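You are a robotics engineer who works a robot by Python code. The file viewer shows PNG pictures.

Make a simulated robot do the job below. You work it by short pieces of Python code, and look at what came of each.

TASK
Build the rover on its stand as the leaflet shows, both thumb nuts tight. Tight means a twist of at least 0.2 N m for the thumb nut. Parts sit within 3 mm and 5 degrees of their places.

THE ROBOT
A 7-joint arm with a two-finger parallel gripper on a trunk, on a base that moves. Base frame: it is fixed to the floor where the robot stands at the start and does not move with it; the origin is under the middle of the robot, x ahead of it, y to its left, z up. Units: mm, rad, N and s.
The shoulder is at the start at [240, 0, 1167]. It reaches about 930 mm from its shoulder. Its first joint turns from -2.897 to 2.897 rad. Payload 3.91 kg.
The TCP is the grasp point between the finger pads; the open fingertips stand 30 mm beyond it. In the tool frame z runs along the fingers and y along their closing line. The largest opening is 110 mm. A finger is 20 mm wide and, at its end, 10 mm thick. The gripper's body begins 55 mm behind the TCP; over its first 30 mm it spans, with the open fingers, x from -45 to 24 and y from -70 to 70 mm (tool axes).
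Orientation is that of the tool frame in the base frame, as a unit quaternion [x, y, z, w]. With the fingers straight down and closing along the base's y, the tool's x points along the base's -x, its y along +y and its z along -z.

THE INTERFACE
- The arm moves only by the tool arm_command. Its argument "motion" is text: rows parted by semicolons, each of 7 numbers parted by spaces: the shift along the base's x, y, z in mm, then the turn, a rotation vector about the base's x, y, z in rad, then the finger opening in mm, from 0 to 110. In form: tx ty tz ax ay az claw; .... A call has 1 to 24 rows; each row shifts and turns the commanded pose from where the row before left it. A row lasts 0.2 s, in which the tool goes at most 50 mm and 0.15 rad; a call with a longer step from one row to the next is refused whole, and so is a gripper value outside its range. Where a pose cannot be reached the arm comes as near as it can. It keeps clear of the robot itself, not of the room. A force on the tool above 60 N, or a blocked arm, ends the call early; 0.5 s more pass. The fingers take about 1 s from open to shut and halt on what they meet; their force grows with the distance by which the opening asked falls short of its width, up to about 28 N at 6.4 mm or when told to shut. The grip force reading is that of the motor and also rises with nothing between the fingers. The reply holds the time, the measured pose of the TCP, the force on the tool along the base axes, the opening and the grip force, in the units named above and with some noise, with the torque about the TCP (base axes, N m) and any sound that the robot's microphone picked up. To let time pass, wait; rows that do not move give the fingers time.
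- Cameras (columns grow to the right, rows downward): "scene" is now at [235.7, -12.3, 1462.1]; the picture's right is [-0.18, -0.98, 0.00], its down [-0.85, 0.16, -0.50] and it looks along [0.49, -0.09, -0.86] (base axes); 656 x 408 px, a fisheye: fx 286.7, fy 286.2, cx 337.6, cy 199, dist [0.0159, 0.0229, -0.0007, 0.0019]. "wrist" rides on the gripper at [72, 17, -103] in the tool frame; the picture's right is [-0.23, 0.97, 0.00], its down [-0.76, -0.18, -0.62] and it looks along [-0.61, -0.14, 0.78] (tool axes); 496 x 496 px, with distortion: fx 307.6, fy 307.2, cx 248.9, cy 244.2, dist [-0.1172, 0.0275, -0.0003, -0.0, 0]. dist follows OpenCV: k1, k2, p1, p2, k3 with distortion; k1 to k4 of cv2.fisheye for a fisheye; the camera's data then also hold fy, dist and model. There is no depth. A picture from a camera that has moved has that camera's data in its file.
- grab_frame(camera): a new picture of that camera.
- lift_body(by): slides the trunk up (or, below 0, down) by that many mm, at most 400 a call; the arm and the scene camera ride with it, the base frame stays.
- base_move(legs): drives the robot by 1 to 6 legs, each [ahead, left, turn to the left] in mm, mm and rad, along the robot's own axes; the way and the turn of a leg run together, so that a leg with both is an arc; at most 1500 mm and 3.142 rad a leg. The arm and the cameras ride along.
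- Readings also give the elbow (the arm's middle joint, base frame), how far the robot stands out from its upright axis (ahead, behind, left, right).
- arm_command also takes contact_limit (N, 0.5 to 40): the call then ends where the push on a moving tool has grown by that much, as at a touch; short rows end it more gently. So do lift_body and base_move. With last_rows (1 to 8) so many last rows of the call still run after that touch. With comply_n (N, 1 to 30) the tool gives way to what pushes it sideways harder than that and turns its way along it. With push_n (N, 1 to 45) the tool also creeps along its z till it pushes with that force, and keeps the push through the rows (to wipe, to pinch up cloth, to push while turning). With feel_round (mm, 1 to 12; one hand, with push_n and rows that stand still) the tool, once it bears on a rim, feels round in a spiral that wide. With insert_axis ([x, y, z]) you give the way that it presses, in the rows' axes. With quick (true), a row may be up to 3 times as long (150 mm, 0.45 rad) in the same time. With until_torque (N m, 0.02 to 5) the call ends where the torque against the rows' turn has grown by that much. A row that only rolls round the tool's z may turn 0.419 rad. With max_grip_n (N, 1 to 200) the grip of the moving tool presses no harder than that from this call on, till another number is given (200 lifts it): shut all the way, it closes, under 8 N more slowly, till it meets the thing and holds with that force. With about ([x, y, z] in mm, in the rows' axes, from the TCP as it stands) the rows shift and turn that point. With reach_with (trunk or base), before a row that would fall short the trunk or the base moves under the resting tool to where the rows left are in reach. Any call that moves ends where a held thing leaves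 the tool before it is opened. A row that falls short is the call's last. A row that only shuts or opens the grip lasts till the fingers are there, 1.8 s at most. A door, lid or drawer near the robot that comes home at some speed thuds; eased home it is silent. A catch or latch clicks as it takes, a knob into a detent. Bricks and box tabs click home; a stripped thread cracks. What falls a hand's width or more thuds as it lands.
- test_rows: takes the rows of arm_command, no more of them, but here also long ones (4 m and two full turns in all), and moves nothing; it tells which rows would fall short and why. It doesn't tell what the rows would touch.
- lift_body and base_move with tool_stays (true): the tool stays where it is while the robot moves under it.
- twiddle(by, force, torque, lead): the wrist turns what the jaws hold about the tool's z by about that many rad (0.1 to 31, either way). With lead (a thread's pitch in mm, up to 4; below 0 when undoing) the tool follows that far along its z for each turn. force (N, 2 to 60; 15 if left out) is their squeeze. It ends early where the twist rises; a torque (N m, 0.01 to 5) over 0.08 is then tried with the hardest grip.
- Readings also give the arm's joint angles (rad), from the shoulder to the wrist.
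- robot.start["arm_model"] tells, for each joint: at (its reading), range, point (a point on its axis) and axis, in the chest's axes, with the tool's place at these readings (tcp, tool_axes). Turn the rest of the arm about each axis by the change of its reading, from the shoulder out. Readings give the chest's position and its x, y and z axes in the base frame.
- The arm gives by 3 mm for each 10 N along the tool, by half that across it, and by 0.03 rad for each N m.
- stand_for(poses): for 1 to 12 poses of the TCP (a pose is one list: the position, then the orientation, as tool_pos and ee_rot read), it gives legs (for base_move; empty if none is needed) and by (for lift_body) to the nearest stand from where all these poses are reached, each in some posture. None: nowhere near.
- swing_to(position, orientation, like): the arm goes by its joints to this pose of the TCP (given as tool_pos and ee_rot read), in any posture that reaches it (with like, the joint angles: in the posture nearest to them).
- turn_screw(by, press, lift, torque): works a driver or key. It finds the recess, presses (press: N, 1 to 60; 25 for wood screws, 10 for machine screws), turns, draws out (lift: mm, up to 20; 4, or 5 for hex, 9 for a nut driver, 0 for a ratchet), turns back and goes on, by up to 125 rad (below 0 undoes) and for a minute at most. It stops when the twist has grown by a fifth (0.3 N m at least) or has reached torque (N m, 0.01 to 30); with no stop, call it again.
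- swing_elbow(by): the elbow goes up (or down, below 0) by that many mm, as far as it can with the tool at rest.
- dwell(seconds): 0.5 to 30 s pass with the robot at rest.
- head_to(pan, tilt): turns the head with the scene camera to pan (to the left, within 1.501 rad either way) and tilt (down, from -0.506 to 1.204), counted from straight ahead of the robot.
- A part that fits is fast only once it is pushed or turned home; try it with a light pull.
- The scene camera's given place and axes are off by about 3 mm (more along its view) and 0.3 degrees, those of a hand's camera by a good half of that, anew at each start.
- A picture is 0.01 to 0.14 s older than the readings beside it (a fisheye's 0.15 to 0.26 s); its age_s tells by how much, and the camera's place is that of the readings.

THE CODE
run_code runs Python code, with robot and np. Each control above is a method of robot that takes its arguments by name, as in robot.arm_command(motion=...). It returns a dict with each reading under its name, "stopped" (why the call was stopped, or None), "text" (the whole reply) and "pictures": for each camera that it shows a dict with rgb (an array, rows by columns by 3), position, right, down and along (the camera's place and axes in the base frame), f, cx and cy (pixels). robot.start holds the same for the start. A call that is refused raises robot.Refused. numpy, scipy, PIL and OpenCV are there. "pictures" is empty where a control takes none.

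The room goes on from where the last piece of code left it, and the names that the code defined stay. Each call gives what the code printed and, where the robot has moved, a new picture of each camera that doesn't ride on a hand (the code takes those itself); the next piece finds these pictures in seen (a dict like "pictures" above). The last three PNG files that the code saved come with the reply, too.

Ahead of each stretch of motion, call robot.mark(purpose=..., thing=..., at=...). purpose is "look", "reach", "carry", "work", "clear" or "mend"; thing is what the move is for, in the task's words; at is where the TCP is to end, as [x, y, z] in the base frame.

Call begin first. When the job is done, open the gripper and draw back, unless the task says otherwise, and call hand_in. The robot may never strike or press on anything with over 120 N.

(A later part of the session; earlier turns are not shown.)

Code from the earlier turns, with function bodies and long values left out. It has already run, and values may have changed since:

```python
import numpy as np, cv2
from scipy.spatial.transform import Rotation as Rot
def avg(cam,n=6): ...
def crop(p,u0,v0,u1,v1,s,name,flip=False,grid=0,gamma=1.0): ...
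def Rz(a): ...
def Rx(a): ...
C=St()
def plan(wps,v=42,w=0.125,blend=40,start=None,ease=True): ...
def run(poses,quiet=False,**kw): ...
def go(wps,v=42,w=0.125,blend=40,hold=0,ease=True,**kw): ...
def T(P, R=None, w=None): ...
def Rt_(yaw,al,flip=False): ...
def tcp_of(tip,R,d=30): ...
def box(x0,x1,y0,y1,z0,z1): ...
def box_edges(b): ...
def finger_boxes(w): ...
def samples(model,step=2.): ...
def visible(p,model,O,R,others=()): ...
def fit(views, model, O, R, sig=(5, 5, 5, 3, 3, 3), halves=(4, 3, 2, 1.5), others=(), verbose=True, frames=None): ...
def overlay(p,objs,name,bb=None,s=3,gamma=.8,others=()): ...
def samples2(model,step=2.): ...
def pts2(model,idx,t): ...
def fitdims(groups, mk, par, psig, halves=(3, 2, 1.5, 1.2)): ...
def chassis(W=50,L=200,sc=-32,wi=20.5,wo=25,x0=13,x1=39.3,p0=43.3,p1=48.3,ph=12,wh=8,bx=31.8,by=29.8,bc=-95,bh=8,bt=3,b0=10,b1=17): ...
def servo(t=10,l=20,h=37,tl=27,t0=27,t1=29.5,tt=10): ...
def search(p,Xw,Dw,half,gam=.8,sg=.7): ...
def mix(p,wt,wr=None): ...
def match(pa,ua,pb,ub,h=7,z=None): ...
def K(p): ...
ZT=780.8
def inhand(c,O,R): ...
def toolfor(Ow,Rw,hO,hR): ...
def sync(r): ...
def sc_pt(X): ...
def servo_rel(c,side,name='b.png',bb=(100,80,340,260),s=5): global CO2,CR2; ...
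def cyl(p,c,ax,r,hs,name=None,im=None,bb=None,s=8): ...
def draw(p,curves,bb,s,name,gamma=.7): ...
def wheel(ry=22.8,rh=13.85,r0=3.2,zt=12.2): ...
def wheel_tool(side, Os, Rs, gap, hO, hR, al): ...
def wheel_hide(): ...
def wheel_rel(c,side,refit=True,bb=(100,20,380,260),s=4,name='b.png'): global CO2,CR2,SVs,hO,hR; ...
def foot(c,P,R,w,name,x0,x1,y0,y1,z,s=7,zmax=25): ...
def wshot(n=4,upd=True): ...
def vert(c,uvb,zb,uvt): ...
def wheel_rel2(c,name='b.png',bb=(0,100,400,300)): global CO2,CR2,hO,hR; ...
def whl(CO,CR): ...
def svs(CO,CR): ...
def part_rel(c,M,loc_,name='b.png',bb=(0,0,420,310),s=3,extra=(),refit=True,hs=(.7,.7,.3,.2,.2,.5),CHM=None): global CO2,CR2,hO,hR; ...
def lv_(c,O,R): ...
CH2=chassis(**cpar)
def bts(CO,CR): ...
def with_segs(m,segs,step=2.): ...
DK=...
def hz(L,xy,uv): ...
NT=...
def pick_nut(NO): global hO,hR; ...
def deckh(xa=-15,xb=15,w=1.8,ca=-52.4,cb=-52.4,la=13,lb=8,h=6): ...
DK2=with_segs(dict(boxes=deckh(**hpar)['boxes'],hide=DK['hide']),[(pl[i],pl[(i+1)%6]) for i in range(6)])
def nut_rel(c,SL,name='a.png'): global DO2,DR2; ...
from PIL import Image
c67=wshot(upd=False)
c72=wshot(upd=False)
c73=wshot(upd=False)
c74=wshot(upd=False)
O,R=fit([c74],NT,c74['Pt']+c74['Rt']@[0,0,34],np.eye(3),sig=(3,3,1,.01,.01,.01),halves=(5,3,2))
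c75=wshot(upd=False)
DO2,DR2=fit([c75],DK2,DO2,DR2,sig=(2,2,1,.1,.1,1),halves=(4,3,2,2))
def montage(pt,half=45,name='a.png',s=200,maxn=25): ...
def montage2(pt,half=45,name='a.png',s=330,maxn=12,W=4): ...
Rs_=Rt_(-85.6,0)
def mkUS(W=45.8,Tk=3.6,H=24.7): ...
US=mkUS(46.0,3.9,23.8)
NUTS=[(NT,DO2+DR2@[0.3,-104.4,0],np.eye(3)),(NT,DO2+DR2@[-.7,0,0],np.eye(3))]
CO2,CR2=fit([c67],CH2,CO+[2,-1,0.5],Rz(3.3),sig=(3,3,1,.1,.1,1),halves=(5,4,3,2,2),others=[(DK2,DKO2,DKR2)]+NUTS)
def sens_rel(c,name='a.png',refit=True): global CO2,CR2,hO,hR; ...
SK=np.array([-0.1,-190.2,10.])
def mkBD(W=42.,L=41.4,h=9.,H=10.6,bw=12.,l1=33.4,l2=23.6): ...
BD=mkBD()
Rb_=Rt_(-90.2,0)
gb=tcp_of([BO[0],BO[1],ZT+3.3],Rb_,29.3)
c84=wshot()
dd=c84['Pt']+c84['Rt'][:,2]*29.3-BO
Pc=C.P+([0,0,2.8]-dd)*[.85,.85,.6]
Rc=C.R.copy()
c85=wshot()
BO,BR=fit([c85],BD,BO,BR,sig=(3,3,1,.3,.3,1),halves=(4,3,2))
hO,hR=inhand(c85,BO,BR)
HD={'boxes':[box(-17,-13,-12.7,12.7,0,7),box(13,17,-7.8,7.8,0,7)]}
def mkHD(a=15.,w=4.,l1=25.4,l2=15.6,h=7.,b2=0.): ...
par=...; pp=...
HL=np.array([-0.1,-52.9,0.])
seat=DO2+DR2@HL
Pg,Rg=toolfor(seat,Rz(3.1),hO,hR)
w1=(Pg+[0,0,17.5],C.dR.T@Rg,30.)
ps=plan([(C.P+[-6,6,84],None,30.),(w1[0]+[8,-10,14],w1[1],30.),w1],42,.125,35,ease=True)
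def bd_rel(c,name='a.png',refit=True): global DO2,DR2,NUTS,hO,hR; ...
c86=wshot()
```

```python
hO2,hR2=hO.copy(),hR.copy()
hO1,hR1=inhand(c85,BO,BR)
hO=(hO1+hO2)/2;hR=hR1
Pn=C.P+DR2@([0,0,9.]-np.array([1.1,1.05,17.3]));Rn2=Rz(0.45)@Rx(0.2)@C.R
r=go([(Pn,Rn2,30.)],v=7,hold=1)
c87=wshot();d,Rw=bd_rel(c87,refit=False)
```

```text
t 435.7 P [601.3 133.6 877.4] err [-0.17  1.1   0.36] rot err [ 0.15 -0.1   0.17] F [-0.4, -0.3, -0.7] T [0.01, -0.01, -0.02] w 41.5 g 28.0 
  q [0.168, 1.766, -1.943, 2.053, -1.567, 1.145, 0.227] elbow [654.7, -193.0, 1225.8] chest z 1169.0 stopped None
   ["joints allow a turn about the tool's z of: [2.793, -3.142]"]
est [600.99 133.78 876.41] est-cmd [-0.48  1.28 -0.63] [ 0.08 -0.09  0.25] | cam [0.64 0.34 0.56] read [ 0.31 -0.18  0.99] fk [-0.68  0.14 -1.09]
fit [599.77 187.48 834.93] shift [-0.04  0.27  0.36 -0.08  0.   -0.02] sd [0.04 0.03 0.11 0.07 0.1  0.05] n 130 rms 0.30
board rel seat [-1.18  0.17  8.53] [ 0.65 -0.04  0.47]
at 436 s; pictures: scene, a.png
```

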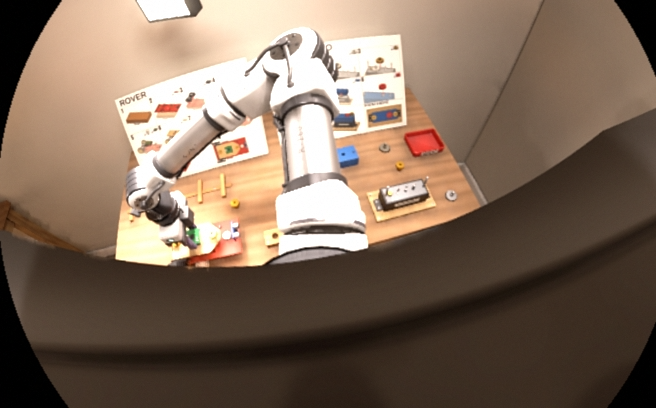

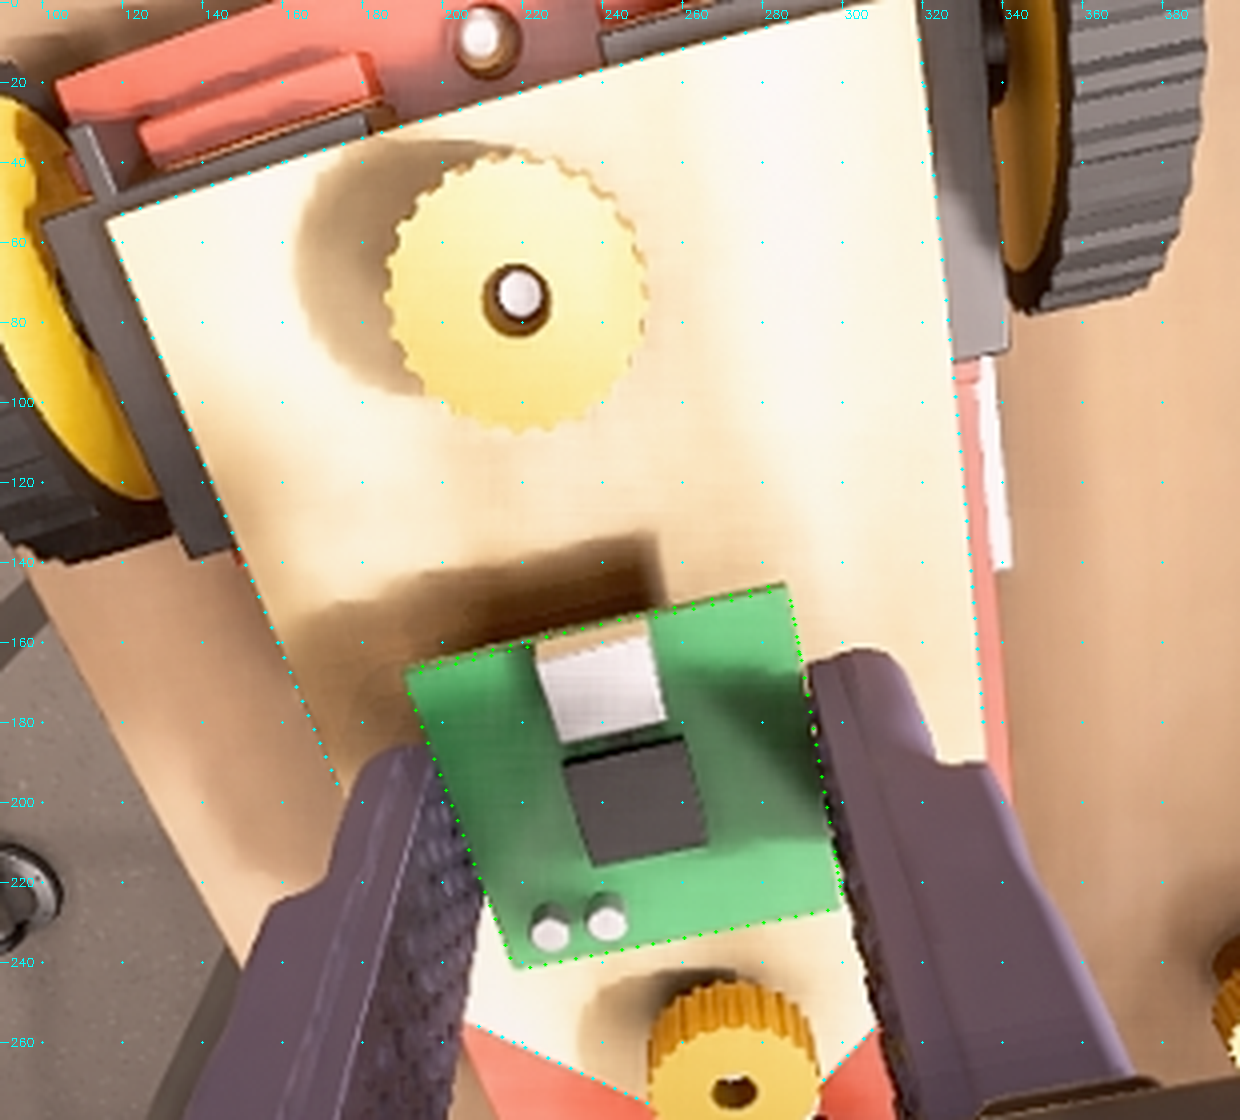

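```python
Pn=C.P+DR2@[1.0,-0.15,-0.3];Rn2=Rz(-0.35)@Rx(-0.2)@C.R
r=run([(Pn,Rn2,30.),(Pn,Rn2,30.),(Pn+[0,0,-2],Rn2,30.),(Pn+[0,0,-4],Rn2,30.),(Pn+[0,0,-6.5],Rn2,30.),(Pn+[0,0,-9],Rn2,30.)],contact_limit=5)
print([l for l in r['text'].split('\n') if 'heard' in l or 'sound' in l])
c88=wshot(upd=False);d,Rw=bd_rel(c88,refit=False)
```

```text
t 437.4 P [602.2 135.  874.1] err [0. 0. 0.] rot err [0. 0. 0.] F [-0.3, 0.6, -0.5] T [0.0, -0.02, -0.02] w 41.5 g 28.2 
  q [0.164, 1.765, -1.946, 2.047, -1.564, 1.15, 0.232] elbow [655.5, -192.7, 1228.1] chest z 1169.0 stopped stopped in row 6: the force on the tool changed by as much as was asked; the commanded pose now lies on the row's line, as far along as the tool got
   ["joints allow a turn about the tool's z of: [2.793, -3.142]", "stopped in row 6: the force on the tool changed by as much as was asked; the commanded pose now lies on the row's line, as far along as the tool got"]
[]
est [601.74 133.84 874.37] est-cmd [-0.46 -1.16  0.27] [ 0.1  -0.04 -0.02] | cam [ 0.48 -0.94  0.54] read [ 0.46  1.16 -0.27] fk [-0.68 -0.36 -0.11]
fit [600.11 188.04 834.5 ] shift [ 0.34  0.56 -0.43 -0.06 -0.    0.08] sd [0.04 0.03 0.1  0.07 0.1  0.05] n 129 rms 0.32
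board rel seat [-0.94 -0.62  6.85] [ 0.23  0.05 -0.02]
at 437 s; pictures: scene, a.png
```

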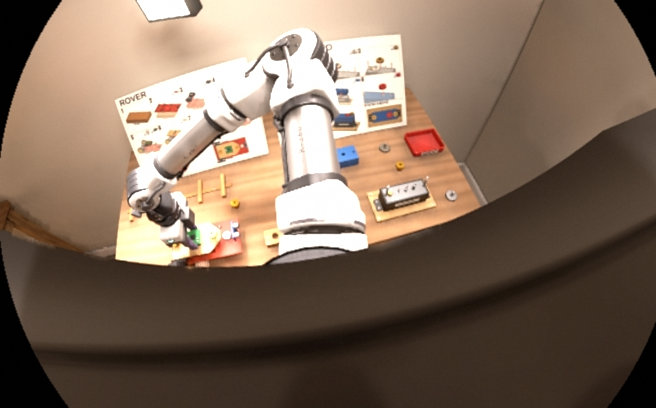

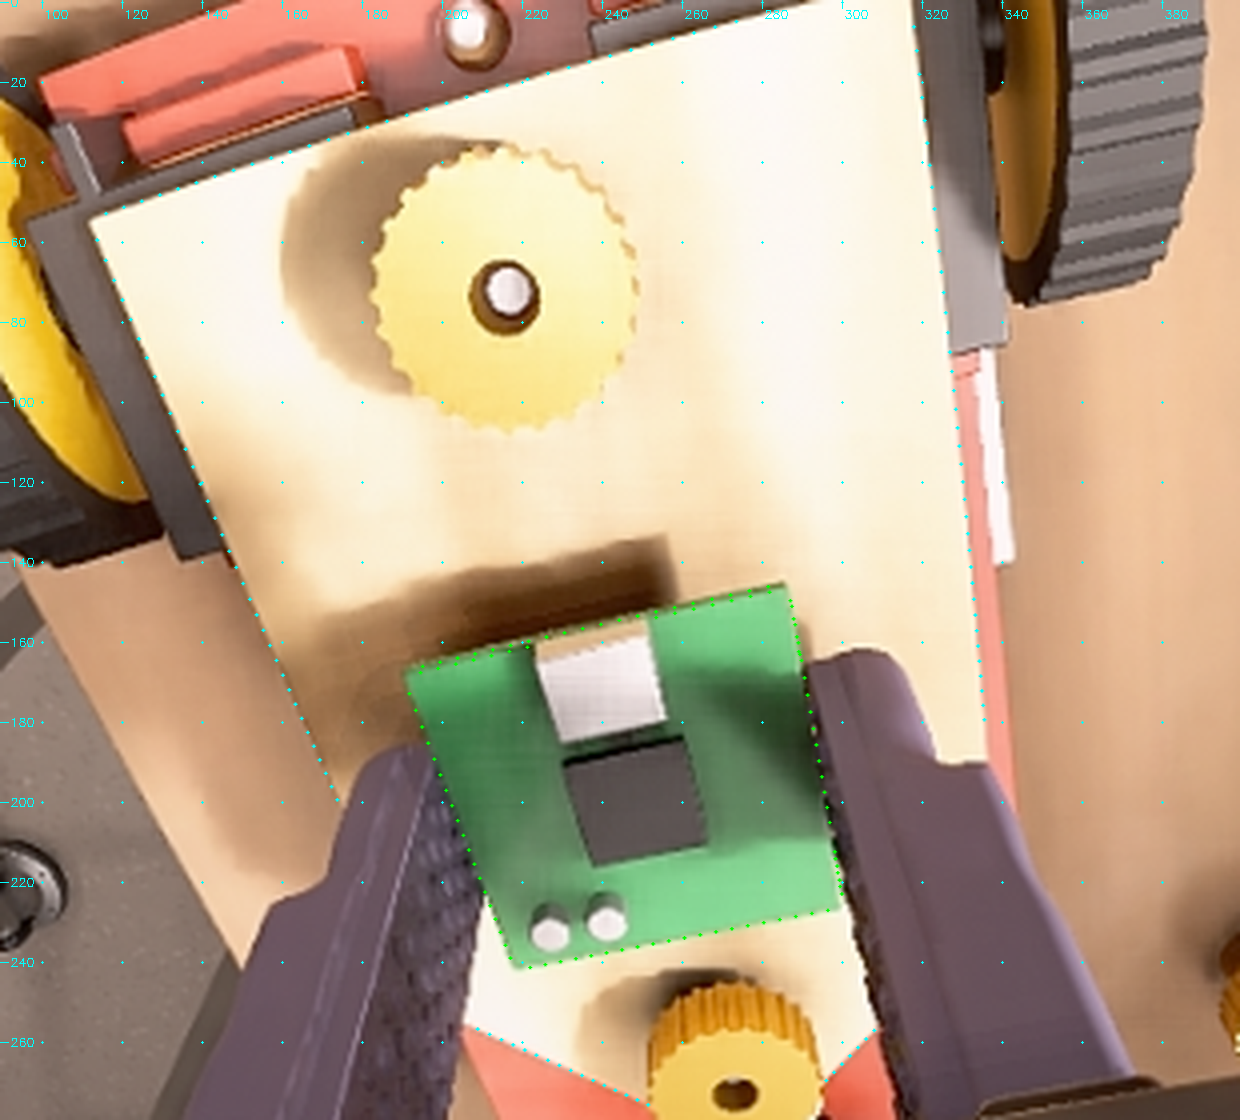

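```python
Pn=C.P+DR2@[1.15,0.6,0.4];Rn2=C.R.copy()
r=run([(Pn,Rn2,30.),(Pn,Rn2,30.),(Pn+[0,0,-1.5],Rn2,30.),(Pn+[0,0,-3.5],Rn2,30.),(Pn+[0,0,-6],Rn2,30.),(Pn+[0,0,-8.5],Rn2,30.)],contact_limit=5)
print([l for l in r['text'].split('\n') if 'heard' in l or 'sound' in l])
c89=wshot(upd=False);d,Rw=bd_rel(c89,refit=False)
```

```text
t 439.5 P [601.9 133.8 867.5] err [0. 0. 0.] rot err [0. 0. 0.] F [-0.2, -0.7, -2.5] T [0.0, 0.02, 0.01] w 41.5 g 28.1 
  q [0.159, 1.754, -1.958, 2.039, -1.576, 1.143, 0.232] elbow [657.5, -190.4, 1220.7] chest z 1168.9 stopped stopped in row 6: the force on the tool changed by as much as was asked; the commanded pose now lies on the row's line, as far along as the tool got
   ["joints allow a turn about the tool's z of: [2.793, -3.142]", 'heard: snap', "stopped in row 6: the force on the tool changed by as much as was asked; the commanded pose now lies on the row's line, as far along as the tool got"]
['heard: snap']
est [602.11 133.85 867.4 ] est-cmd [ 0.21  0.05 -0.1 ] [ 0.12 -0.03 -0.  ] | cam [ 0.82 -0.58  0.05] read [-0.21 -0.05  0.1 ] fk [-0.34  0.41 -0.12]
fit [599.32 187.5  834.01] shift [-0.79 -0.54 -0.49 -0.    0.01 -0.02] sd [0.04 0.03 0.1  0.07 0.1  0.05] n 127 rms 0.32
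board rel seat [ 0.25 -0.09  0.37] [0.25 0.05 0.02]
at 440 s; pictures: scene, a.png
```

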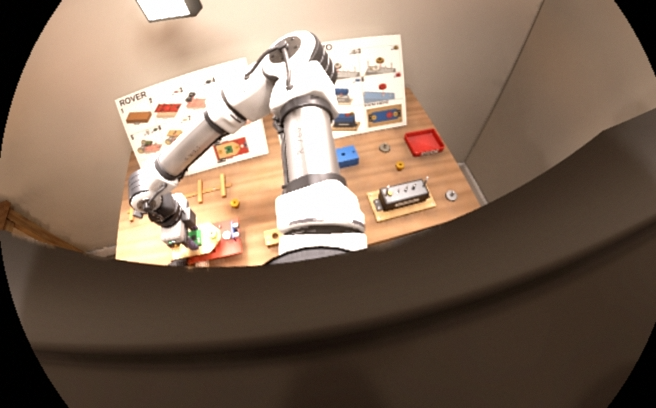

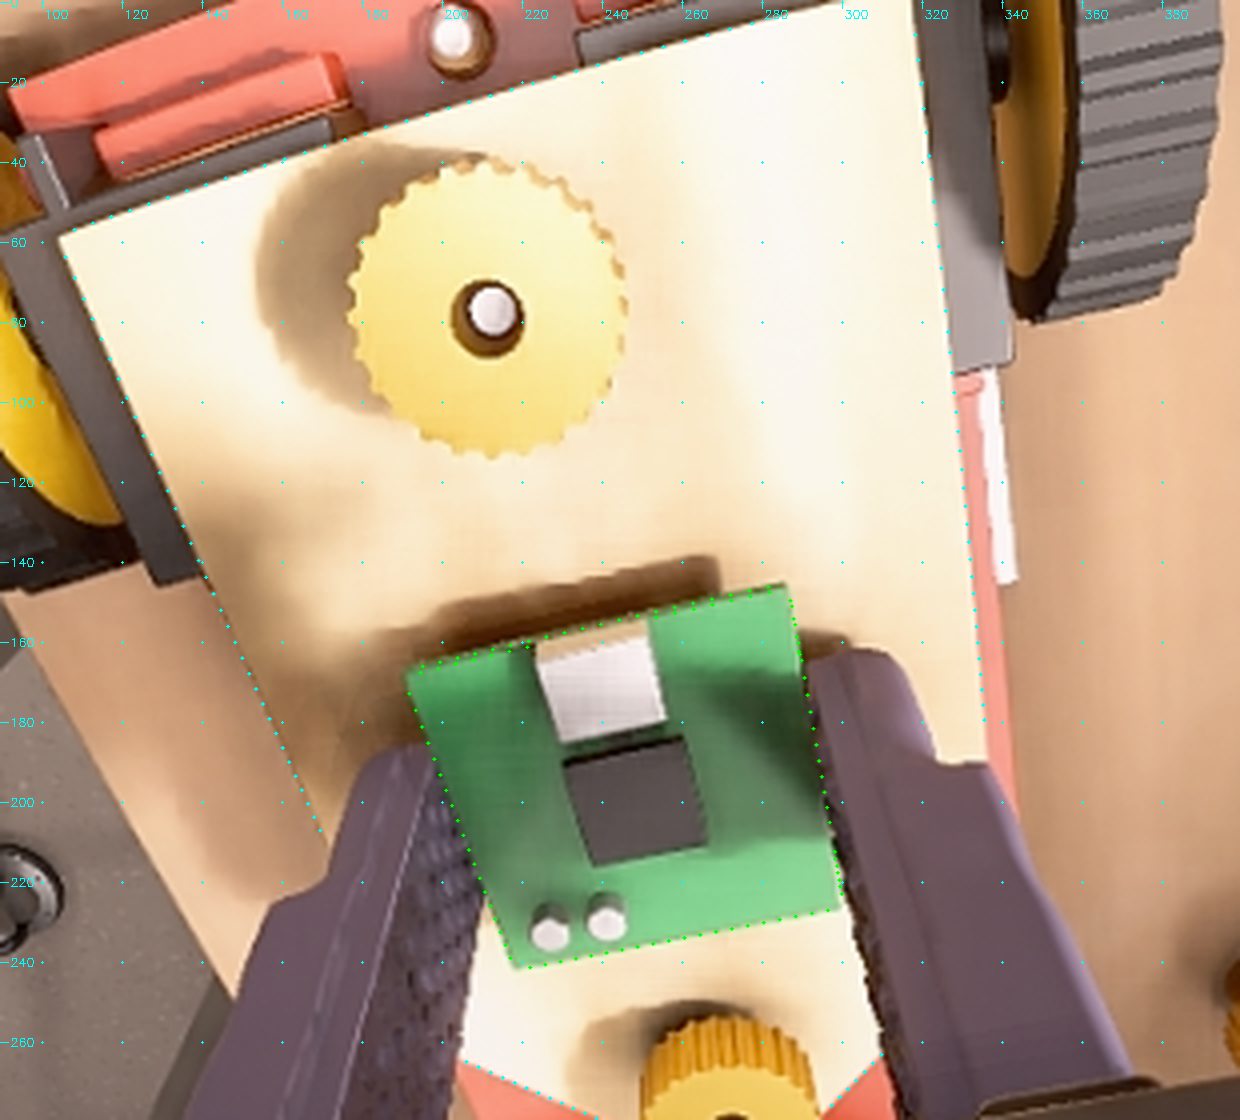

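```python
P0,R0=C.P.copy(),C.R.copy()
robot.mark(purpose="clear", thing="green board", at=[608.,165.,1030.])
r=run([(P0,R0,54.)])
r=go([(P0+[0,0,45],R0,60),([608,165,1030],R0,80)],v=42,blend=25,hold=1)
c90=wshot()
crop(c90,110,0,400,280,4,'a.png',gamma=0.9)
s11=avg('scene',8);crop(s11,100,30,490,280,3,'b.png',gamma=1.2)
s0=robot.start['pictures']['scene'];Image.fromarray(np.array(s0['rgb']).astype(np.uint8)).resize((1312,816),Image.LANCZOS).save('c.png')
```

```text
t 440.3 P [602.  134.4 870.1] err [0.1 0.6 2.6] rot err [0. 0. 0.] F [-0.3, 0.5, -0.5] T [0.01, 0.02, -0.01] w 54.5 g 0.0 
  q [0.159, 1.758, -1.955, 2.039, -1.571, 1.145, 0.23] elbow [656.4, -189.9, 1223.3] chest z 1169.1 stopped None
   ['mean force: [-0.41, 0.01, -1.41]', "joints allow a turn about the tool's z of: [2.793, -3.142]"]
t 442.3 P [ 607.6  165.7 1032.2] err [-0.4  0.7  2.2] rot err [ 0.33 -0.16 -0.  ] F [0.0, 0.6, 0.8] T [0.01, 0.0, 0.0] w 82.6 g 0.0 
  q [0.176, 1.897, -1.609, 1.967, -1.283, 1.408, 0.148] elbow [644.8, -194.2, 1287.9] chest z 1169.4 stopped None
   ["joints allow a turn about the tool's z of: [2.967, -3.142]"]
est [ 607.71  165.88 1032.18] est-cmd [-0.29  0.88  2.18] [ 0.37 -0.11  0.03] | cam [0.41 0.1  1.09] read [-0.11 -0.18  0.02] fk [-0.24  0.22 -0.28]
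at 442 s; pictures: scene, a.png, b.png, c.png
```

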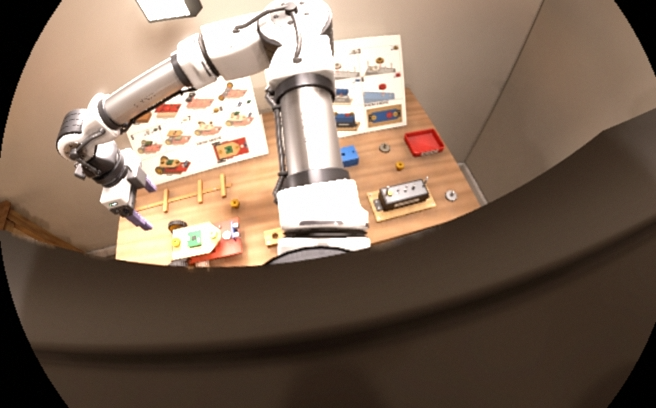

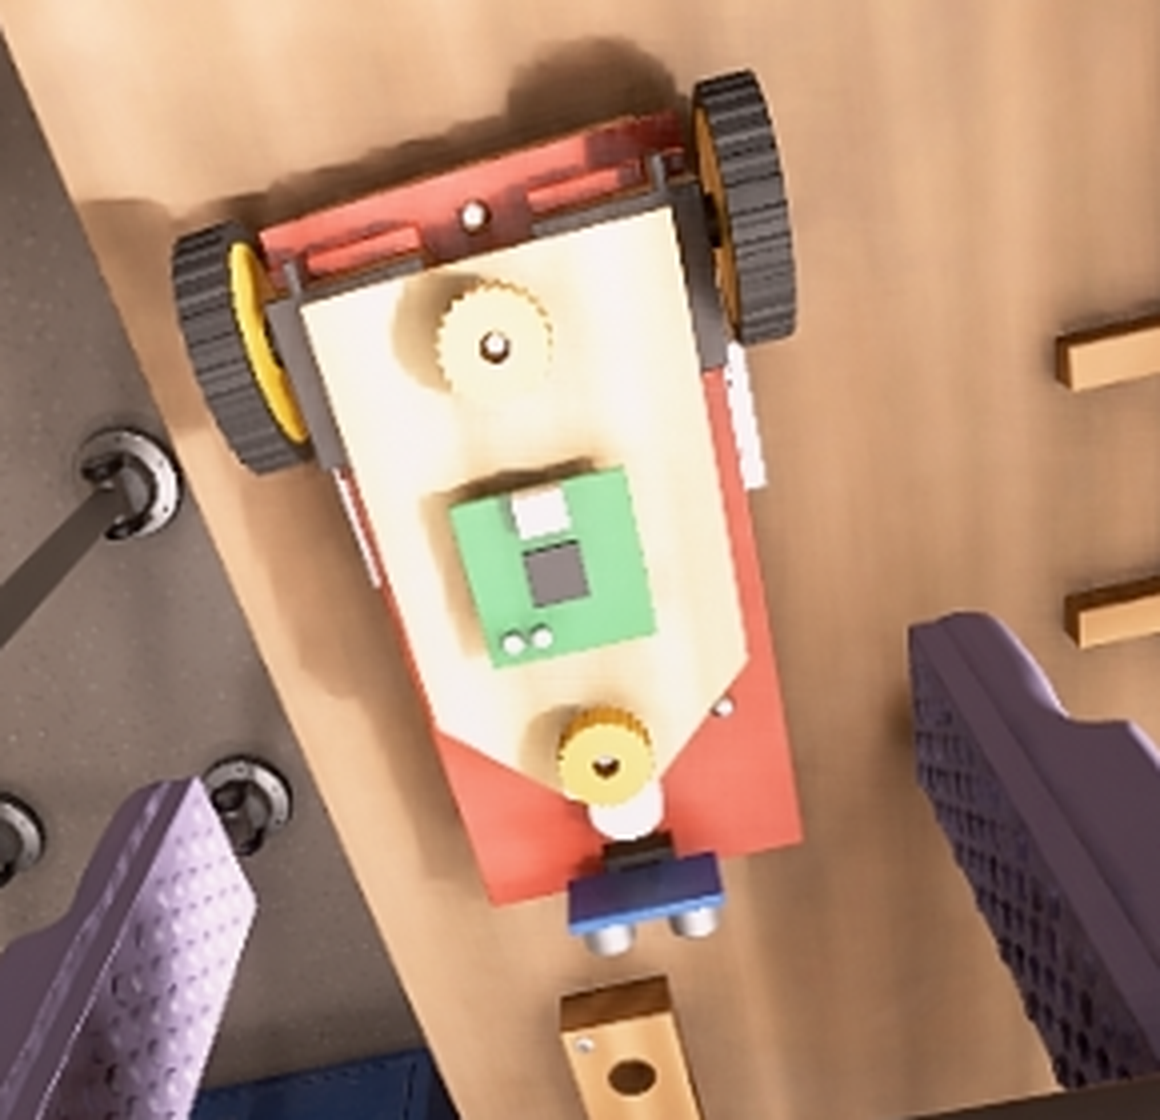

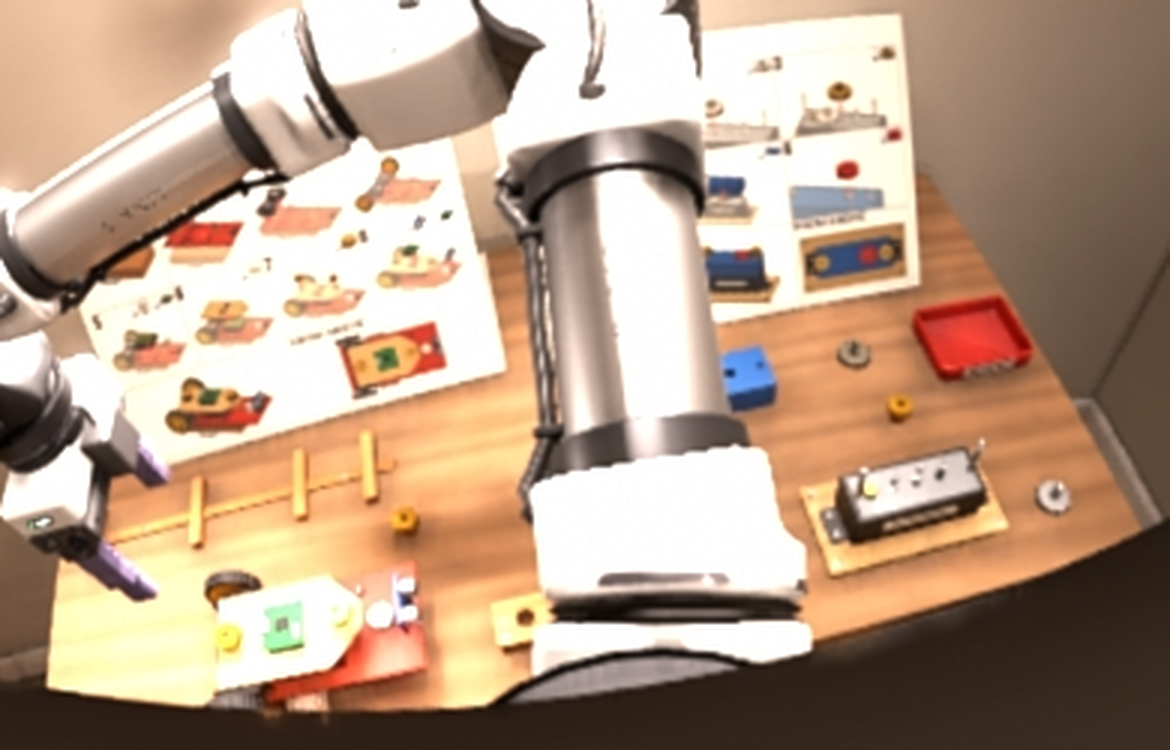

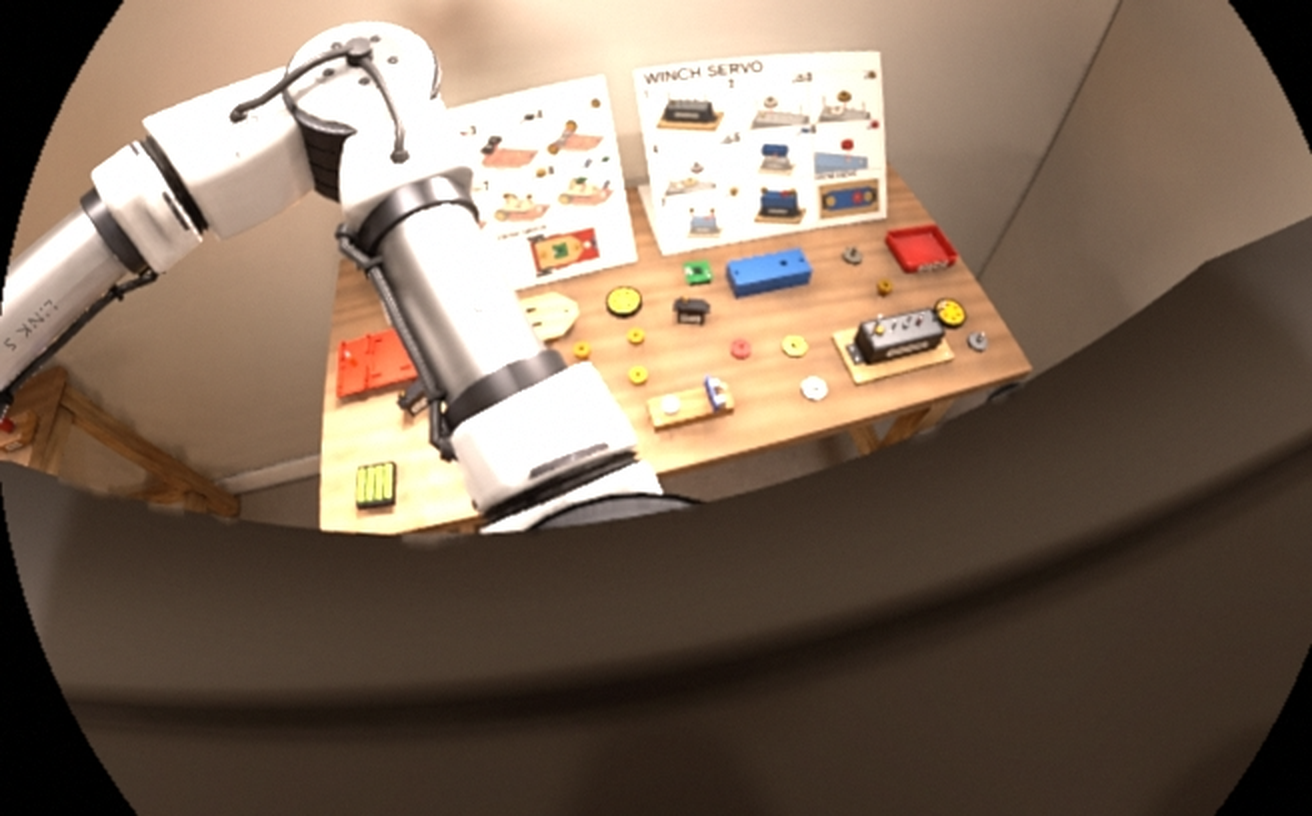

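```python
rv=lambda R:np.round(np.degrees(Rot.from_matrix(R).as_rotvec()),2)
D_,DR_=fit([c90],DK,DO2,DR2,sig=(2,2,2,1,1,1),halves=(4,3,2),others=NUTS,verbose=False)
oth=[(DK2,D_,DR_)]+whl(CO2,CR2)+svs(CO2,CR2)+NUTS+[(US,CO2+CR2@SK,CR2)]
C_,CR_=fit([c90],CH2,CO2,CR2,sig=(2,2,2,1,1,1),halves=(4,3,2),others=oth,verbose=False)
print('chassis',C_,rv(CR_));print('deck rel chassis',(D_-C_)@CR_,rv(DR_@CR_.T))
O,R=fit([c90],US,C_+CR_@SK,CR_,sig=(2,2,1,2,2,2),halves=(3,2,2),verbose=False);print('sensor',(O-C_)@CR_-SK,rv(R@CR_.T))
O,R=fit([c90],BD,D_+DR_@HL,DR_,sig=(2,2,1,1,1,2),halves=(3,2,2),verbose=False);print('board',(O-D_)@DR_-HL,rv(R@DR_.T))
for b in (0,-104.4):
    O,R=fit([c90],NT,D_+DR_@[0,b,0],np.eye(3),sig=(2,2,1,.01,.01,.01),halves=(3,2,2),verbose=False);print('nut',(O-D_)@DR_)
overlay(c90,[(CH2,C_,CR_),(DK,D_,DR_),(US,C_+CR_@SK,CR_),(BD,D_+DR_@HL,DR_)]+svs(C_,CR_)+whl(C_,CR_),'a.png',bb=(140,5,330,250),s=5)
```

```text
Traceback (most recent call last):
  File "code137", line 3, in <module>
    oth=[(DK2,D_,DR_)]+whl(CO2,CR2)+svs(CO2,CR2)+NUTS+[(US,CO2+CR2@SK,CR2)]
                                    ~~~^^^^^^^^^
  File "code72", line 8, in svs
    def svs(CO,CR): return [(SV,*seat(s,CO,CR)) for s in (-1,1)]
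                                 ~~~~^^^^^^^^^
TypeError: 'numpy.ndarray' object is not callable
at 442 s; pictures: none, as the robot has not moved
```

```python
SVB=[({'boxes':[box(-48,48,-62,-10,0,22)]},CO2,CR2)]
oth=[(DK2,D_,DR_)]+NUTS+SVB+[(US,CO2+CR2@SK,CR2)]
try: oth+=whl(CO2,CR2)
except Exception as e: print('no wheels',e)
C_,CR_=fit([c90],CH2,CO2,CR2,sig=(2,2,2,1,1,1),halves=(4,3,2),others=oth,verbose=False)
print('chassis',C_,rv(CR_));print('deck rel chassis',(D_-C_)@CR_,rv(DR_@CR_.T))
O,R=fit([c90],US,C_+CR_@SK,CR_,sig=(2,2,1,2,2,2),halves=(3,2,2),verbose=False);print('sensor',(O-C_)@CR_-SK,rv(R@CR_.T))
O,R=fit([c90],BD,D_+DR_@HL,DR_,sig=(2,2,1,1,1,2),halves=(3,2,2),verbose=False);print('board',(O-D_)@DR_-HL,rv(R@DR_.T))
for b in (0,-104.4):
    O,R=fit([c90],NT,D_+DR_@[0,b,0],np.eye(3),sig=(2,2,1,.01,.01,.01),halves=(3,2,2),verbose=False);print('nut',(O-D_)@DR_)
ob=[(CH2,C_,CR_),(DK,D_,DR_),(US,C_+CR_@SK,CR_),(BD,D_+DR_@HL,DR_)]
try: ob+=whl(C_,CR_)
except Exception: pass
overlay(c90,ob,'a.png',bb=(140,5,330,250),s=5,others=SVB+NUTS)
```

```text
chassis [596.1  220.85 811.27] [0.22 0.27 3.94]
deck rel chassis [  0.71 -33.13  23.32] [-0.57  0.16 -0.91]
sensor [-0.42 -1.08 -1.1 ] [-0.74 -0.12 -0.44]
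board [-0.12 -0.67 -0.98] [-0.55 -0.06 -0.48]
nut [-1.02 -0.   -0.61]
nut [   0.7  -104.63   -0.32]
at 442 s; pictures: a.png
```

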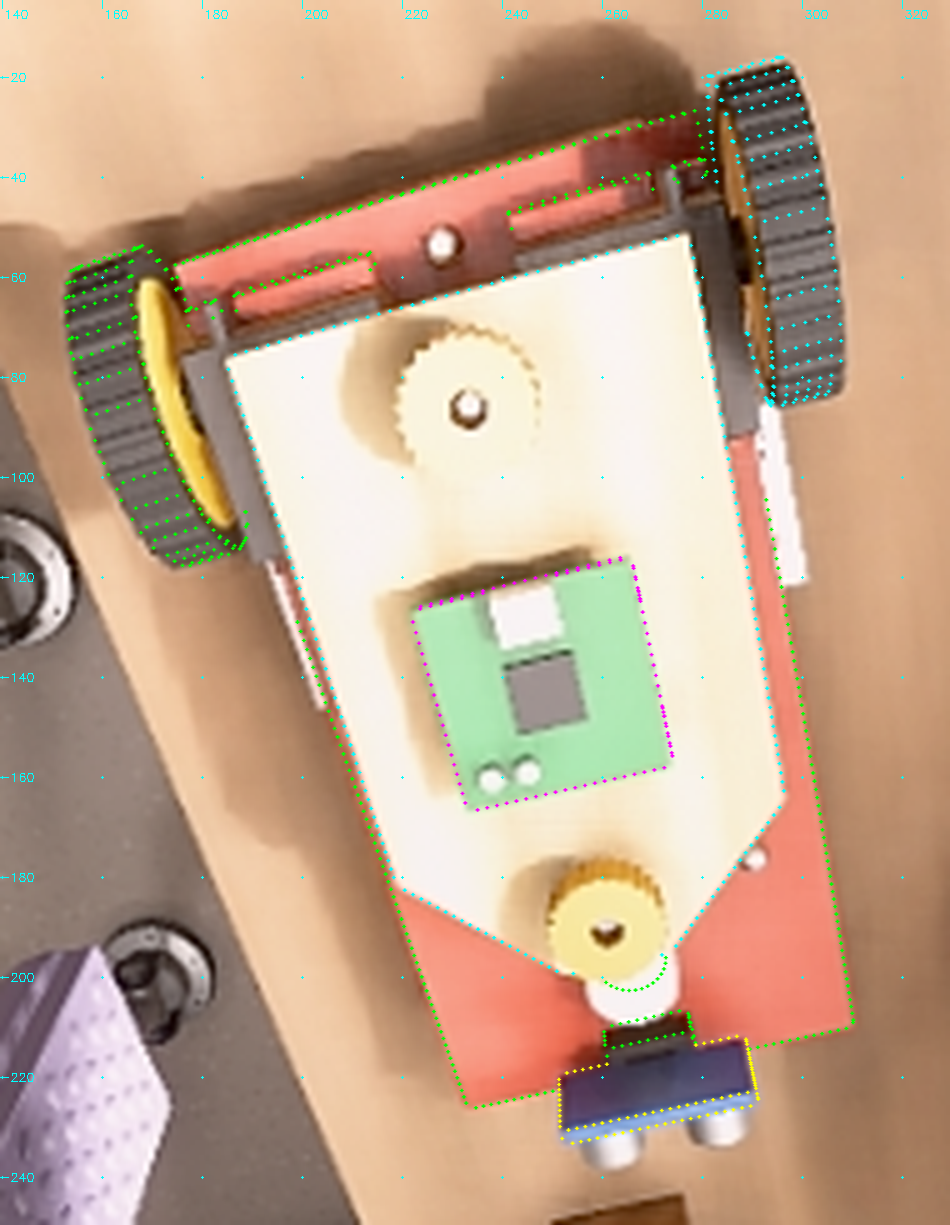

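Request:
hand_in()

```text
Handed in.
```

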